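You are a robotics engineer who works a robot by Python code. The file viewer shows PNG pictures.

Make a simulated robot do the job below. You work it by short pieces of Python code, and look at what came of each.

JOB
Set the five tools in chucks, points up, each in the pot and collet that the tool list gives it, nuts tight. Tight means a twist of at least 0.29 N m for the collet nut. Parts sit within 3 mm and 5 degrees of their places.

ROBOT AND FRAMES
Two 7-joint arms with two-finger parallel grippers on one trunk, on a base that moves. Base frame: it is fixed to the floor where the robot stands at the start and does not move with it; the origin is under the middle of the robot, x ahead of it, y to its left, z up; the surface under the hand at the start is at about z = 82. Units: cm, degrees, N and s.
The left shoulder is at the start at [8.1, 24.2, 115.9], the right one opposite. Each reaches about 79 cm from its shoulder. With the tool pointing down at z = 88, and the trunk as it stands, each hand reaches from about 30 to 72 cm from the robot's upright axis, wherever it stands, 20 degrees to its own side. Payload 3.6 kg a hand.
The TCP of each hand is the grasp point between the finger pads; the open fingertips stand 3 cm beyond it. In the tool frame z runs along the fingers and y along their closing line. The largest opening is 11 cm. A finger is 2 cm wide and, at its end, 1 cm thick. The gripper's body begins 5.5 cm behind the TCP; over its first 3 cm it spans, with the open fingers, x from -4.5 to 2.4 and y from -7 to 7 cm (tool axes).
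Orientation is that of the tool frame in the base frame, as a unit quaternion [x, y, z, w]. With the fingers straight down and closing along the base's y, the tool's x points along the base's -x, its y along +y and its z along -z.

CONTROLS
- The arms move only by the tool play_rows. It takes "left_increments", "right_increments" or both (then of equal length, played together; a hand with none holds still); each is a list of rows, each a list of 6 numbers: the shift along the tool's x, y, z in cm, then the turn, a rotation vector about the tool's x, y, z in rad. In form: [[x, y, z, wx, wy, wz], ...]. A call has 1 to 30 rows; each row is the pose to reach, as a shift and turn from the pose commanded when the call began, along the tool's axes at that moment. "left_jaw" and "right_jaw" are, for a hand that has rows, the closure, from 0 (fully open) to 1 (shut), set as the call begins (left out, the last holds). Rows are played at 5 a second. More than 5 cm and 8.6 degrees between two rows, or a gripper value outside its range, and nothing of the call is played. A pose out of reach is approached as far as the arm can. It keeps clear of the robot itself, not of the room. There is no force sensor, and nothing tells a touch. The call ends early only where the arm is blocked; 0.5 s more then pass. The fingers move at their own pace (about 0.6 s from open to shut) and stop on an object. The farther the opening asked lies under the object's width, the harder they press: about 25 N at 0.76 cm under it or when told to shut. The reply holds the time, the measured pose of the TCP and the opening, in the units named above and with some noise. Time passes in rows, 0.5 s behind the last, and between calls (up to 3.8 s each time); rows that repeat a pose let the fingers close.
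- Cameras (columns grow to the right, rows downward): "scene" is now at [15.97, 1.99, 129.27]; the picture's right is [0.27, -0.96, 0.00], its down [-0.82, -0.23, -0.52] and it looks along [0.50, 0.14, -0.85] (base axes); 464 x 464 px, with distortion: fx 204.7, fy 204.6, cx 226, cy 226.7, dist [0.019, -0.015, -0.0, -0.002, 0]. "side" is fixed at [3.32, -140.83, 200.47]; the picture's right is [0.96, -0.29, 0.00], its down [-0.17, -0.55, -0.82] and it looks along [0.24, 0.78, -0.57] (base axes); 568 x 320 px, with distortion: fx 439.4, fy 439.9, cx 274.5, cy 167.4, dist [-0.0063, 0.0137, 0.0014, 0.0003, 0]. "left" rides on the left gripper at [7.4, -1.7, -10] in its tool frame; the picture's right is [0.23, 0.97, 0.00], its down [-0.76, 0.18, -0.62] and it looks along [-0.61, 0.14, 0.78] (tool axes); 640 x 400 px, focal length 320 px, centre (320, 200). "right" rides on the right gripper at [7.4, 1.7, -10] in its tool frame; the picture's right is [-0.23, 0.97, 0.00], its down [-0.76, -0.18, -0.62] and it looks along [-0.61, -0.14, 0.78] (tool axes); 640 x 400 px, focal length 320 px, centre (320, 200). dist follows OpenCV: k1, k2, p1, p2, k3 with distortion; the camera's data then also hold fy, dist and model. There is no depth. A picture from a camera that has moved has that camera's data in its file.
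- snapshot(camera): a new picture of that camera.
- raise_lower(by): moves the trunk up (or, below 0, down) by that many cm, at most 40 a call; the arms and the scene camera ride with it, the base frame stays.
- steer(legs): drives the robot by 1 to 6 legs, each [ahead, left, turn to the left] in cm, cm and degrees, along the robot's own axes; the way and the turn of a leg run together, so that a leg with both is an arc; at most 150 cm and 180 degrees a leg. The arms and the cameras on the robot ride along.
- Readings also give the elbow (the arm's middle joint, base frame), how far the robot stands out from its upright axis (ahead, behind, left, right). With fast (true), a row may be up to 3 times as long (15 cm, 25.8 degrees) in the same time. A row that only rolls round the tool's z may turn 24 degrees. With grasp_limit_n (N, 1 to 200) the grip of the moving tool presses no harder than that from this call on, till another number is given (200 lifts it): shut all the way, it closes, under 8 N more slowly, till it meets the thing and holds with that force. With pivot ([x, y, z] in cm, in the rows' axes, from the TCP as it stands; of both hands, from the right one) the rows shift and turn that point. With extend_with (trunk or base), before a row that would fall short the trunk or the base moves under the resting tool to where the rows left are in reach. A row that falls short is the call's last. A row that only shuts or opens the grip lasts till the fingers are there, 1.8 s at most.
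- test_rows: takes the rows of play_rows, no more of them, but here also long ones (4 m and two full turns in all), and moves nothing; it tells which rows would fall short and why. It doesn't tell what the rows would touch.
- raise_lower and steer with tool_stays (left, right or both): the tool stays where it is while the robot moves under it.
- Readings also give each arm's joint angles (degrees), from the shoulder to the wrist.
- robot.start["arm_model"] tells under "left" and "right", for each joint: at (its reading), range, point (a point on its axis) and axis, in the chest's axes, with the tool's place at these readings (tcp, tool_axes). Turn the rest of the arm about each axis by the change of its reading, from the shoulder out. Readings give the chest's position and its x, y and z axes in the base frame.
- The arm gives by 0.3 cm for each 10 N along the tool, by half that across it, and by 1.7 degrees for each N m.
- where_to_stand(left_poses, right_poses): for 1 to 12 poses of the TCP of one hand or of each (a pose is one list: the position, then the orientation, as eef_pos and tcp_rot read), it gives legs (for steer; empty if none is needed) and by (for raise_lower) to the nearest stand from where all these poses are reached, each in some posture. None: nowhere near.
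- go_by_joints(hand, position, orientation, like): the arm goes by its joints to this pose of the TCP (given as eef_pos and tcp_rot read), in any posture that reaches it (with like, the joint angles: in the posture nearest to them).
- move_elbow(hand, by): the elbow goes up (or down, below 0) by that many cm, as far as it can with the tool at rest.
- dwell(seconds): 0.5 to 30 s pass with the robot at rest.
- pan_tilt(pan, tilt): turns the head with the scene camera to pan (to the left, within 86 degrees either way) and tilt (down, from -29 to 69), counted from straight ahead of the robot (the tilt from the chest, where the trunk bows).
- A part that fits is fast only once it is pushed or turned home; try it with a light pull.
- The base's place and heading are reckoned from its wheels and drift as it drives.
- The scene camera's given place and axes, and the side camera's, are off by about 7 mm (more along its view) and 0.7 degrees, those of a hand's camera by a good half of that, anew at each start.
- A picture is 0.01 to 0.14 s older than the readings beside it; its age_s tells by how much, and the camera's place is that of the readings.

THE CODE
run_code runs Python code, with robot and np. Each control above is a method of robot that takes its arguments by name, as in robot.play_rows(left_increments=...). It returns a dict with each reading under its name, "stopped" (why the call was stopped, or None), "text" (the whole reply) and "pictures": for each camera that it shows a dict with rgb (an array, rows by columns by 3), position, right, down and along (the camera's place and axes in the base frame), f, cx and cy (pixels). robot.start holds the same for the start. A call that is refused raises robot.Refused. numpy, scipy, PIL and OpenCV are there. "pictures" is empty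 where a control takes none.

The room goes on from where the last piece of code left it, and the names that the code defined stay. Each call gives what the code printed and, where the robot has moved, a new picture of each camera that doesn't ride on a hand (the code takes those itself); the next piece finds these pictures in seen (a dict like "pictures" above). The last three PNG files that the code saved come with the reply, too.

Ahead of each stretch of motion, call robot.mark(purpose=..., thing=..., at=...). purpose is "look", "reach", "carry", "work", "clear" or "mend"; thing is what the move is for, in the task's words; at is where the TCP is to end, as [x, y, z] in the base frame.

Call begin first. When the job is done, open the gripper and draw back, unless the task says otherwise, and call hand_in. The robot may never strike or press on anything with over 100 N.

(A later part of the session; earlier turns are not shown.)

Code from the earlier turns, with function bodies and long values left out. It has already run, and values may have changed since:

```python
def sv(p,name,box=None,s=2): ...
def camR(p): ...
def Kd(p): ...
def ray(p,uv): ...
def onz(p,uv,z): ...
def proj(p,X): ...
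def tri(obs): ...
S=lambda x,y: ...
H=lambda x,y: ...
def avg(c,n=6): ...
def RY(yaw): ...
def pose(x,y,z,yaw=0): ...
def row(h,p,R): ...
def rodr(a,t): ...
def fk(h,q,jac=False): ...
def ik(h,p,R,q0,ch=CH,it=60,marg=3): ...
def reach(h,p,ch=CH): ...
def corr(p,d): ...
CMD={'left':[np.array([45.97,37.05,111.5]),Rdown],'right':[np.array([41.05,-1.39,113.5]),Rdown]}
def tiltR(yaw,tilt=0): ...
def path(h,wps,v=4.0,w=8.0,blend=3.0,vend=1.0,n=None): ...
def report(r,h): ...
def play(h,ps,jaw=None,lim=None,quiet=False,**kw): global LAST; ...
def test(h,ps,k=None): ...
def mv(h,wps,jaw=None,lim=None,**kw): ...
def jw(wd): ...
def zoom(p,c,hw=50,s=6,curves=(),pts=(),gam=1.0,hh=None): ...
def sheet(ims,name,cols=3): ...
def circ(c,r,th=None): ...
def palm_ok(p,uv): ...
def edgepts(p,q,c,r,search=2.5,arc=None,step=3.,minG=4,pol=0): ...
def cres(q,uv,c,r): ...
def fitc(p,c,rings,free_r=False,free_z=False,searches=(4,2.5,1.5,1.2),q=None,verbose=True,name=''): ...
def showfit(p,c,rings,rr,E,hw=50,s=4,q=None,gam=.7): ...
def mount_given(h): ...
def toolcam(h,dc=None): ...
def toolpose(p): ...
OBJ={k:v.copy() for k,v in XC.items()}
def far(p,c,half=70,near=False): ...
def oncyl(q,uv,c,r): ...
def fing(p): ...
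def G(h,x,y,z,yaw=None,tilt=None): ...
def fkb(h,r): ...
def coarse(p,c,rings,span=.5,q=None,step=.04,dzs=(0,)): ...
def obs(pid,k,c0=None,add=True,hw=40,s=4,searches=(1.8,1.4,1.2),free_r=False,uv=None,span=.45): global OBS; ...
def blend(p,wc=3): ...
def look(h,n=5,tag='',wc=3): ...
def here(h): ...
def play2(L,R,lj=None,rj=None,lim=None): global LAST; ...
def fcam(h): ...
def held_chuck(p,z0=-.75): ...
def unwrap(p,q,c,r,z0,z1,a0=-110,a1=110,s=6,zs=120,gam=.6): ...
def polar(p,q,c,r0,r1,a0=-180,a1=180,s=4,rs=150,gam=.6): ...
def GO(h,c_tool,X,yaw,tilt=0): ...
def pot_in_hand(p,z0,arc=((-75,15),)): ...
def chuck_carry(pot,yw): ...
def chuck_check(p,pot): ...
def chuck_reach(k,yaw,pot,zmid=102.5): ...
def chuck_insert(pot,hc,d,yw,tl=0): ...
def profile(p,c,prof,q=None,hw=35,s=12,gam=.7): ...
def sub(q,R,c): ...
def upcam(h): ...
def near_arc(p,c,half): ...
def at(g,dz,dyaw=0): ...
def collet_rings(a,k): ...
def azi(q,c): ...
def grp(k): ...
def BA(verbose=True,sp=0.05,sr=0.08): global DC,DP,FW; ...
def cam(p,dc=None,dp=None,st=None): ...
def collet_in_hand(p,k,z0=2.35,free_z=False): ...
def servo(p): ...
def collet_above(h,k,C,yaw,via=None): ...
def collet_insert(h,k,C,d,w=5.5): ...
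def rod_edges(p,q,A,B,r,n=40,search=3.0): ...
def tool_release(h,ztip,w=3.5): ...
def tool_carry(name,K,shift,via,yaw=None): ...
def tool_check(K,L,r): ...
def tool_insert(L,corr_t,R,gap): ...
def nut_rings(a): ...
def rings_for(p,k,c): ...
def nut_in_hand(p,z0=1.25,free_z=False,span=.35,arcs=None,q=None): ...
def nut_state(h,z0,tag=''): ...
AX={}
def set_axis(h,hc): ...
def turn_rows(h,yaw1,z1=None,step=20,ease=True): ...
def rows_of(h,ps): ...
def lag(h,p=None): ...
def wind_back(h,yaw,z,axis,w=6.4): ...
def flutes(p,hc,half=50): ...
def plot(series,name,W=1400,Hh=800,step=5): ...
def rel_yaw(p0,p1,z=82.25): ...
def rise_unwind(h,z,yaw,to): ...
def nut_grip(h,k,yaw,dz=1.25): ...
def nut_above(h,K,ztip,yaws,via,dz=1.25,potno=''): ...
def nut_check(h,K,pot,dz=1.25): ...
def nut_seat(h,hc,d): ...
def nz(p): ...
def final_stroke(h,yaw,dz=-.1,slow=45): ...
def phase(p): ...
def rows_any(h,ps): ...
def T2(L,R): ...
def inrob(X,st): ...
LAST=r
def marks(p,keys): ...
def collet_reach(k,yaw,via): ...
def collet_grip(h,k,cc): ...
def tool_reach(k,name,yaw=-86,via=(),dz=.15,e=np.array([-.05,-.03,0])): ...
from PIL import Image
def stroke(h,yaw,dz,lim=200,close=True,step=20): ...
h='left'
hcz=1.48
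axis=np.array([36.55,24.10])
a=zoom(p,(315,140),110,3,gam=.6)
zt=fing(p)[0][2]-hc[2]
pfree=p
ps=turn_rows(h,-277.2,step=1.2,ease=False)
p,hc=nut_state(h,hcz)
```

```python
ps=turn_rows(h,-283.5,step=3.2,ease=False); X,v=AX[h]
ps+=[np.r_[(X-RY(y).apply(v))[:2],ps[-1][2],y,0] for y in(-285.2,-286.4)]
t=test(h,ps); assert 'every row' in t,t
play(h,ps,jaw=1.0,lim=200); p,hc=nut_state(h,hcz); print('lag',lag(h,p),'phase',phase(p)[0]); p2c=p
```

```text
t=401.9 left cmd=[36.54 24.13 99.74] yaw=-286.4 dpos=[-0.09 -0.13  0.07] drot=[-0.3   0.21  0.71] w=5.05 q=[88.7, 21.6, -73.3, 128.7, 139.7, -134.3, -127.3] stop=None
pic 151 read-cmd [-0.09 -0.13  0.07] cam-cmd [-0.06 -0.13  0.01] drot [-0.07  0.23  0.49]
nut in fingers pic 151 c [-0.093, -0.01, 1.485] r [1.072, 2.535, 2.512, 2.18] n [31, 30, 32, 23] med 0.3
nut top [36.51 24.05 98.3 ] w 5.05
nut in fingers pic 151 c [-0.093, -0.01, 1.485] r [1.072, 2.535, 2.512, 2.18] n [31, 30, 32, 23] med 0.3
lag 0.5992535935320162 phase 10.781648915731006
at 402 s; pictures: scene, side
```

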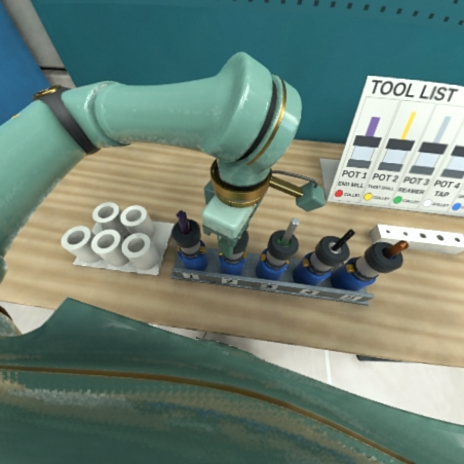

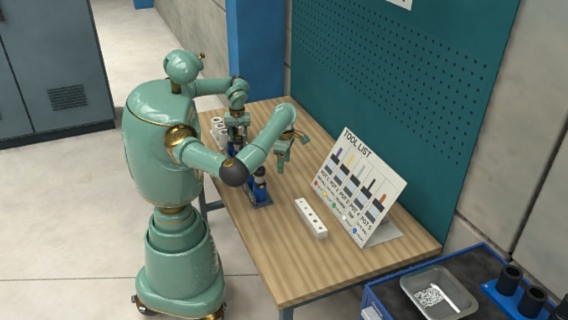

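```python
g=here(h); g[:2]+=CMD[h][1].apply([-.06,0,0])[:2]; g[2]=99.70
play(h,[g],jaw=jw(6.0)); po=look(h,wc=0); l0=lag(h,po); print('free lag',l0); rel_yaw(p2c,po)
hc,_=nut_in_hand(po,hcz,free_z=True); set_axis(h,np.r_[0,0,0.])
ps=[g,g]+turn_rows(h,g[3]-3.0,step=1.1,ease=False)
t=test(h,ps); assert 'every row' in t,t
play(h,ps,jaw=1.0,lim=200); p,hc=nut_state(h,hcz); print('lag',lag(h,p),'phase',phase(po)[0],phase(p)[0]); p2d=p
```

```text
t=402.6 left cmd=[36.56 24.19 99.7 ] yaw=-286.4 dpos=[-0.05 -0.04  0.2 ] drot=[-0.25 -0.05  0.3 ] w=6.04 q=[88.8, 21.7, -73.4, 129.0, 139.5, -134.5, -127.5] stop=None
pic 152 read-cmd [-0.05 -0.04  0.2 ] cam-cmd [ 0.08 -0.18  0.1 ] drot [-0.13 -0.05  0.37]
free lag 0.33572459427282764
rel motion [ 0.19  0.29 -0.14 -0.53  0.15 -0.06] n 187 med 0.58
nut in fingers pic 152 c [0.035, 0.065, 1.462] r [1.072, 2.535, 2.512, 2.18] n [36, 31, 33, 23] med 0.25
t=404.0 left cmd=[36.56 24.19 99.7 ] yaw=-289.4 dpos=[-0.19 -0.11  0.1 ] drot=[-0.07  0.09  1.33] w=5.06 q=[88.4, 21.6, -73.1, 128.9, 139.8, -134.9, -129.2] stop=None
pic 153 read-cmd [-0.19 -0.11  0.1 ] cam-cmd [-0.03 -0.09 -0.01] drot [-0.09  0.01  1.17]
nut in fingers pic 153 c [-0.011, -0.004, 1.449] r [1.072, 2.535, 2.512, 2.18] n [23, 31, 32, 25] med 0.22
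nut top [36.46 24.07 98.31] w 5.06
nut in fingers pic 152 c [0.035, 0.065, 1.462] r [1.072, 2.535, 2.512, 2.18] n [36, 31, 33, 23] med 0.25
nut in fingers pic 153 c [-0.011, -0.004, 1.449] r [1.072, 2.535, 2.512, 2.18] n [23, 31, 32, 25] med 0.22
lag 1.250147331018554 phase 10.426945868626555 9.211268780344895
at 404 s; pictures: scene, side
```

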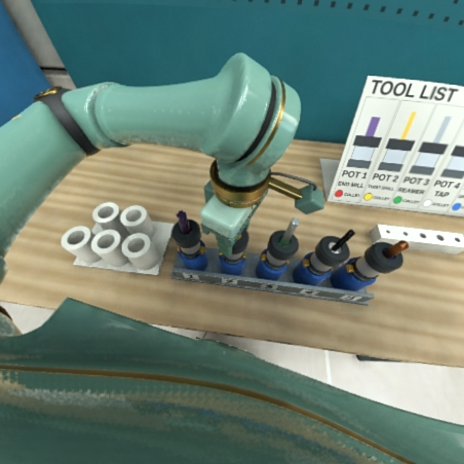

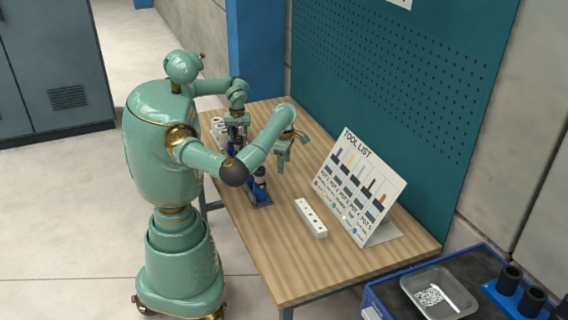

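```python
g=here(h)
robot.mark(purpose='clear',thing='collet nut on pot 2',at=[48,46,110.5])
ps=[g]+path(h,[(g[0],g[1],111.0),(48,46,110.5,-240)],blend=2.5)
t=test(h,ps); print(np.round(np.array(ps)[:6],1)); assert 'every row' in t,t
play(h,ps,jaw=jw(7.2))
pf=look('scene',n=10); q=cam(pf)
Image.fromarray(pf['rgb']).crop((155,195,425,315)).resize((1620,720),Image.BICUBIC).save('a.png')
pl=look('left'); Image.fromarray(pl['rgb']).resize((1280,800),Image.BICUBIC).save('b.png')
pd=avg('side',10); Image.fromarray(pd['rgb']).crop((190,95,330,225)).resize((980,910),Image.BICUBIC).save('c.png')
```

```text
[[  36.6   24.2   99.7 -289.4    0. ]
 [  36.6   24.2  101.8 -289.4    0. ]
 [  36.6   24.2  105.7 -289.4    0. ]
 [  36.6   24.3  109.6 -289.1    0. ]
 [  38.2   27.3  110.9 -282.4    0. ]
 [  40.    30.7  110.9 -274.6    0. ]]
t=406.9 left cmd=[ 48.   46.  110.5] yaw=-240.0 dpos=[-0.09  0.09 -0.04] drot=[-0.1   0.06 -0.16] w=7.23 q=[112.3, 59.3, -79.7, 113.2, 155.4, -135.4, -129.8] stop=None
pic 155 read-cmd [-0.09  0.09 -0.04] cam-cmd [ 0.04  0.28 -0.05] drot [-0.15  0.05 -0.03]
at 407 s; pictures: scene, side, a.png, b.png, c.png
```

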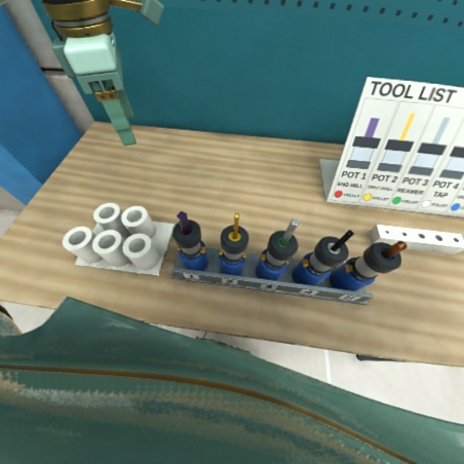

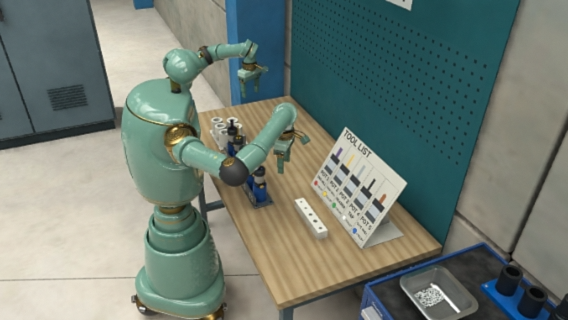

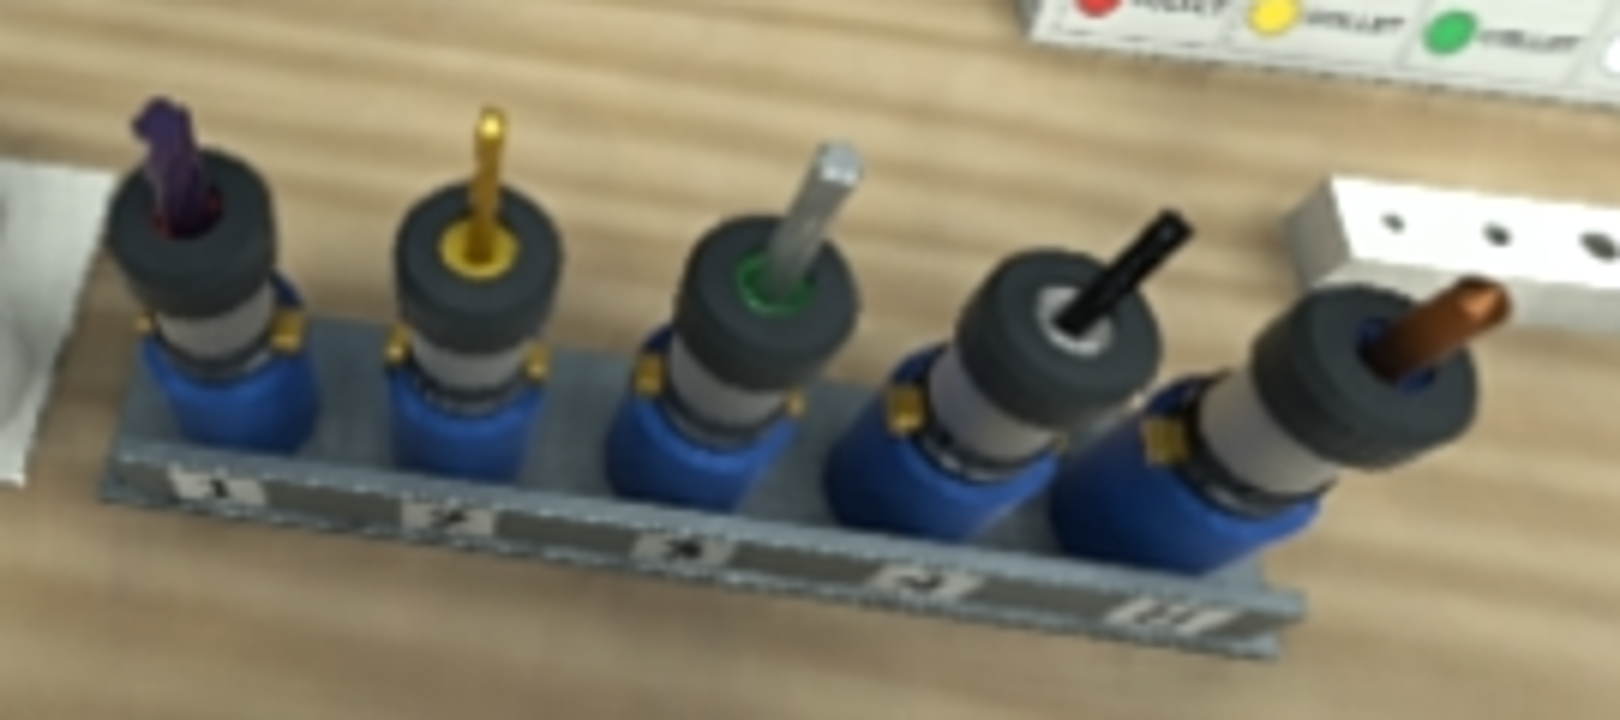

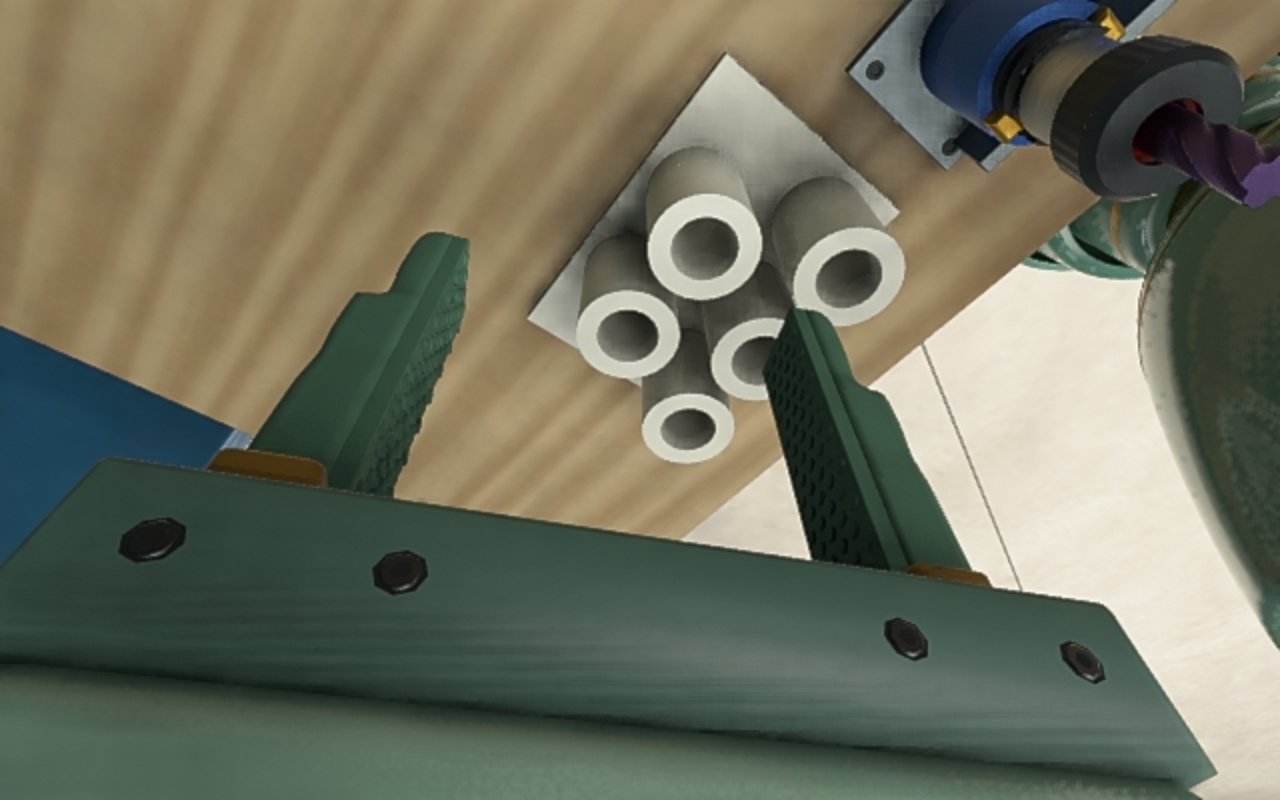

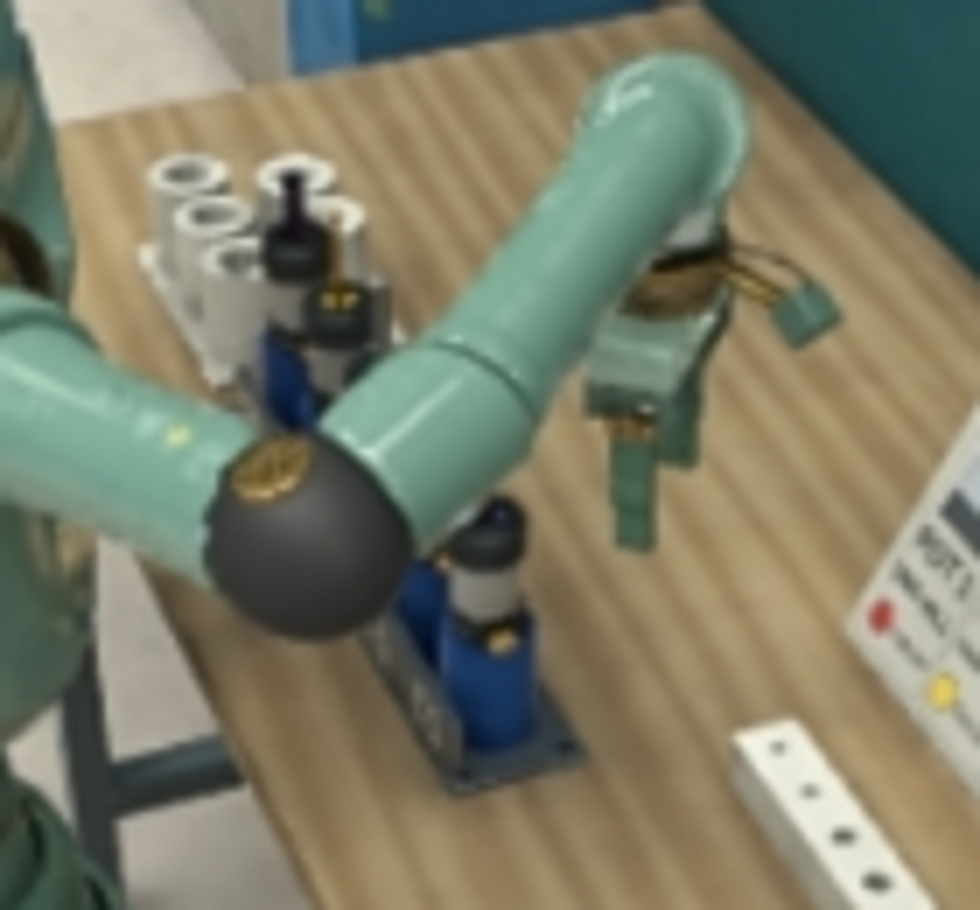

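```python
cv=[];pts=[]
for K,zt,pot in(('Kred',102.7,'p1'),('Kyellow',104.6,'p2'),('Kgreen',104.5,'p3'),('Kwhite',103.4,'p4'),('Kblue',102.2,'p5')):
    c,_=obs(pf['id'],'nA',c0=np.r_[OBJ[K][:2],98.28],add=False,span=.3); print(K,np.round(c[:2]-OBJ[K][:2],2))
    cv+=[proj(q,circ(np.r_[OBJ[K][:2],98.28],1.07)),proj(q,circ(np.r_[OBJ[K][:2],97.78],2.53))]; pts.append(proj(q,np.r_[OBJ[K][:2],zt]))
zoom(pf,(290,250),130,6,curves=cv,pts=pts,gam=.7,hh=52).save('a.png')
pr=avg('right',5); Image.fromarray(pr['rgb']).resize((1280,800),Image.BICUBIC).save('b.png')
print(LAST['text'])
```

```text
nA pic 154 c [35.589, 32.78, 98.28] r [1.072, 2.535, 2.512] n [38, 59, 32] med 0.12
Kred [-0.08 -0.01]
nA pic 154 c [36.43, 24.068, 98.28] r [1.072, 2.535, 2.512] n [40, 44, 37] med 0.15
Kyellow [-0.15 -0.1 ]
nA pic 154 c [37.328, 15.474, 98.28] r [1.072, 2.535, 2.512] n [0, 54, 37] med 0.19
Kgreen [-0.08 -0.12]
nA pic 154 c [38.148, 7.033, 98.28] r [1.072, 2.535, 2.512] n [33, 61, 37] med 0.2
Kwhite [-0.09 -0.04]
nA pic 154 c [39.045, -1.599, 98.28] r [1.072, 2.535, 2.512] n [35, 55, 37] med 0.16
Kblue [-0.07 -0.1 ]
t: 406.9
left_eef_pos: [47.91, 46.09, 110.46]
left_tcp_rot: [0.865, -0.501, 0.0, 0.001]
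left_width: 7.23
left_joint angles: [112.3, 59.3, -79.7, 113.2, 155.4, -135.4, -129.8]
left_elbow: [31.5, 68.2, 120.64]
right_eef_pos: [44.91, -15.01, 109.74]
right_tcp_rot: [0.954, -0.301, -0.001, 0.001]
right_width: 6.94
right_joint angles: [118.3, 65.8, -88.7, 111.2, -124.0, 131.6, 31.1]
right_elbow: [23.34, -32.37, 121.12]
left joints allow a turn about the tool's z of: [50.0, -340.0]
trunk travel left (down, up): [-27.5, 48.9]
robot x, y, heading: [3.35, 20.41, -2.7]
stands out: [51.4, 29.1, 56.4, 58.1]
chest position: [9.31, 19.96, 116.28]
chest axes: [[0.9843, -0.0511, -0.1689], [0.0519, 0.9987, 0.0], [0.1687, -0.0088, 0.9856]]
head pan, tilt: [15.7, 58.6]
at 407 s; pictures: a.png, b.png
```

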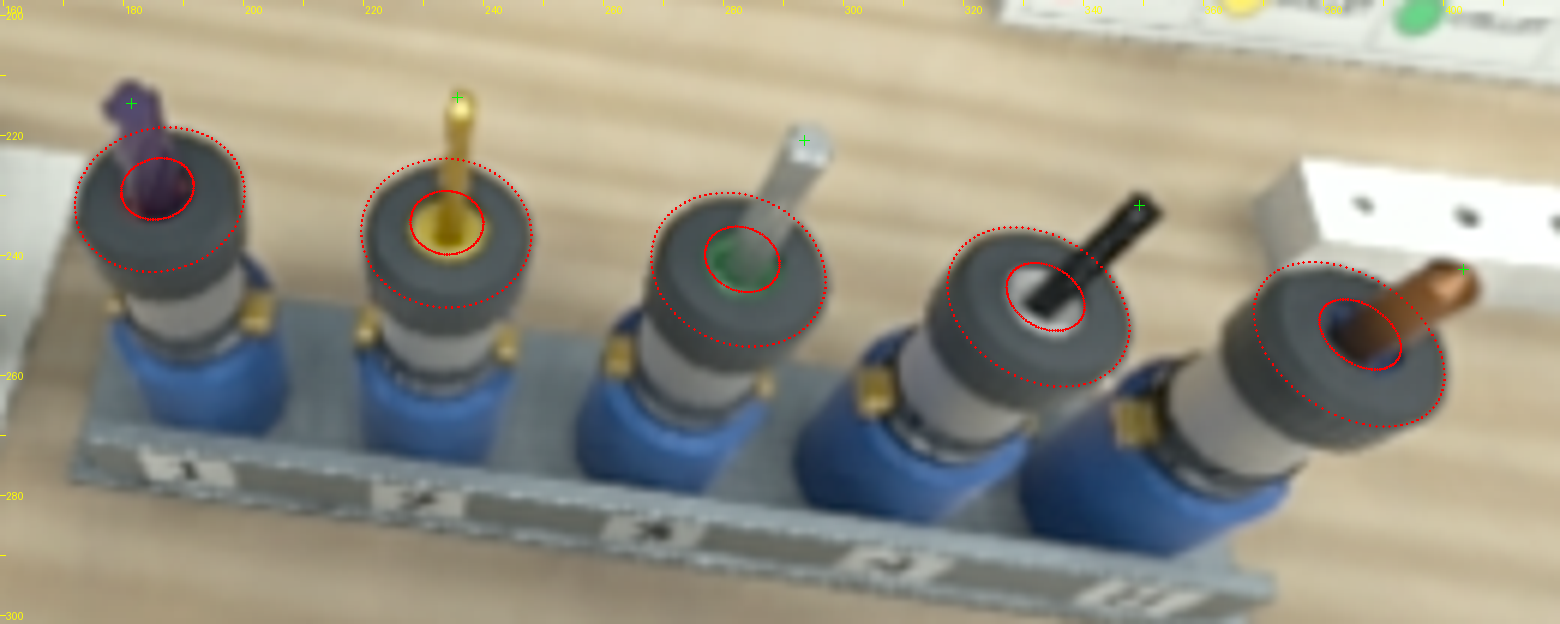

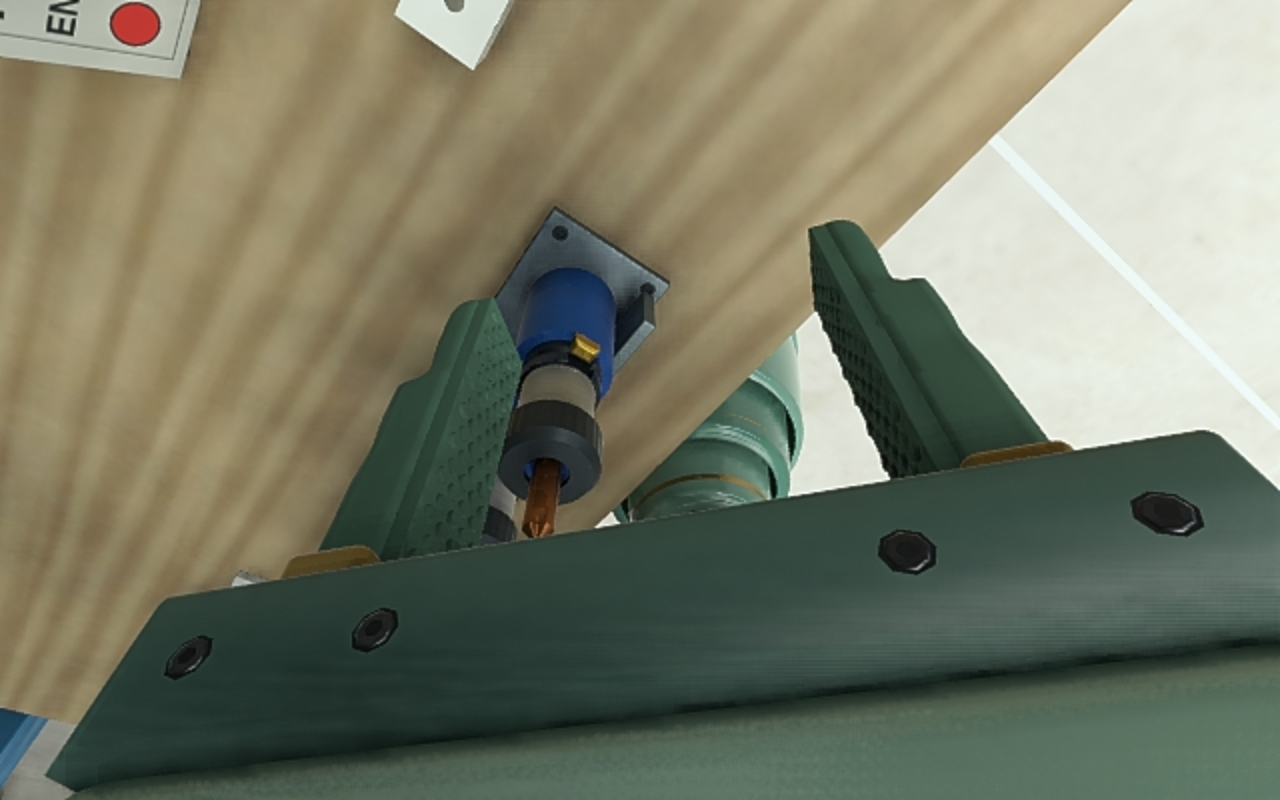

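Request:
hand_in()

```text
Handed in.
```

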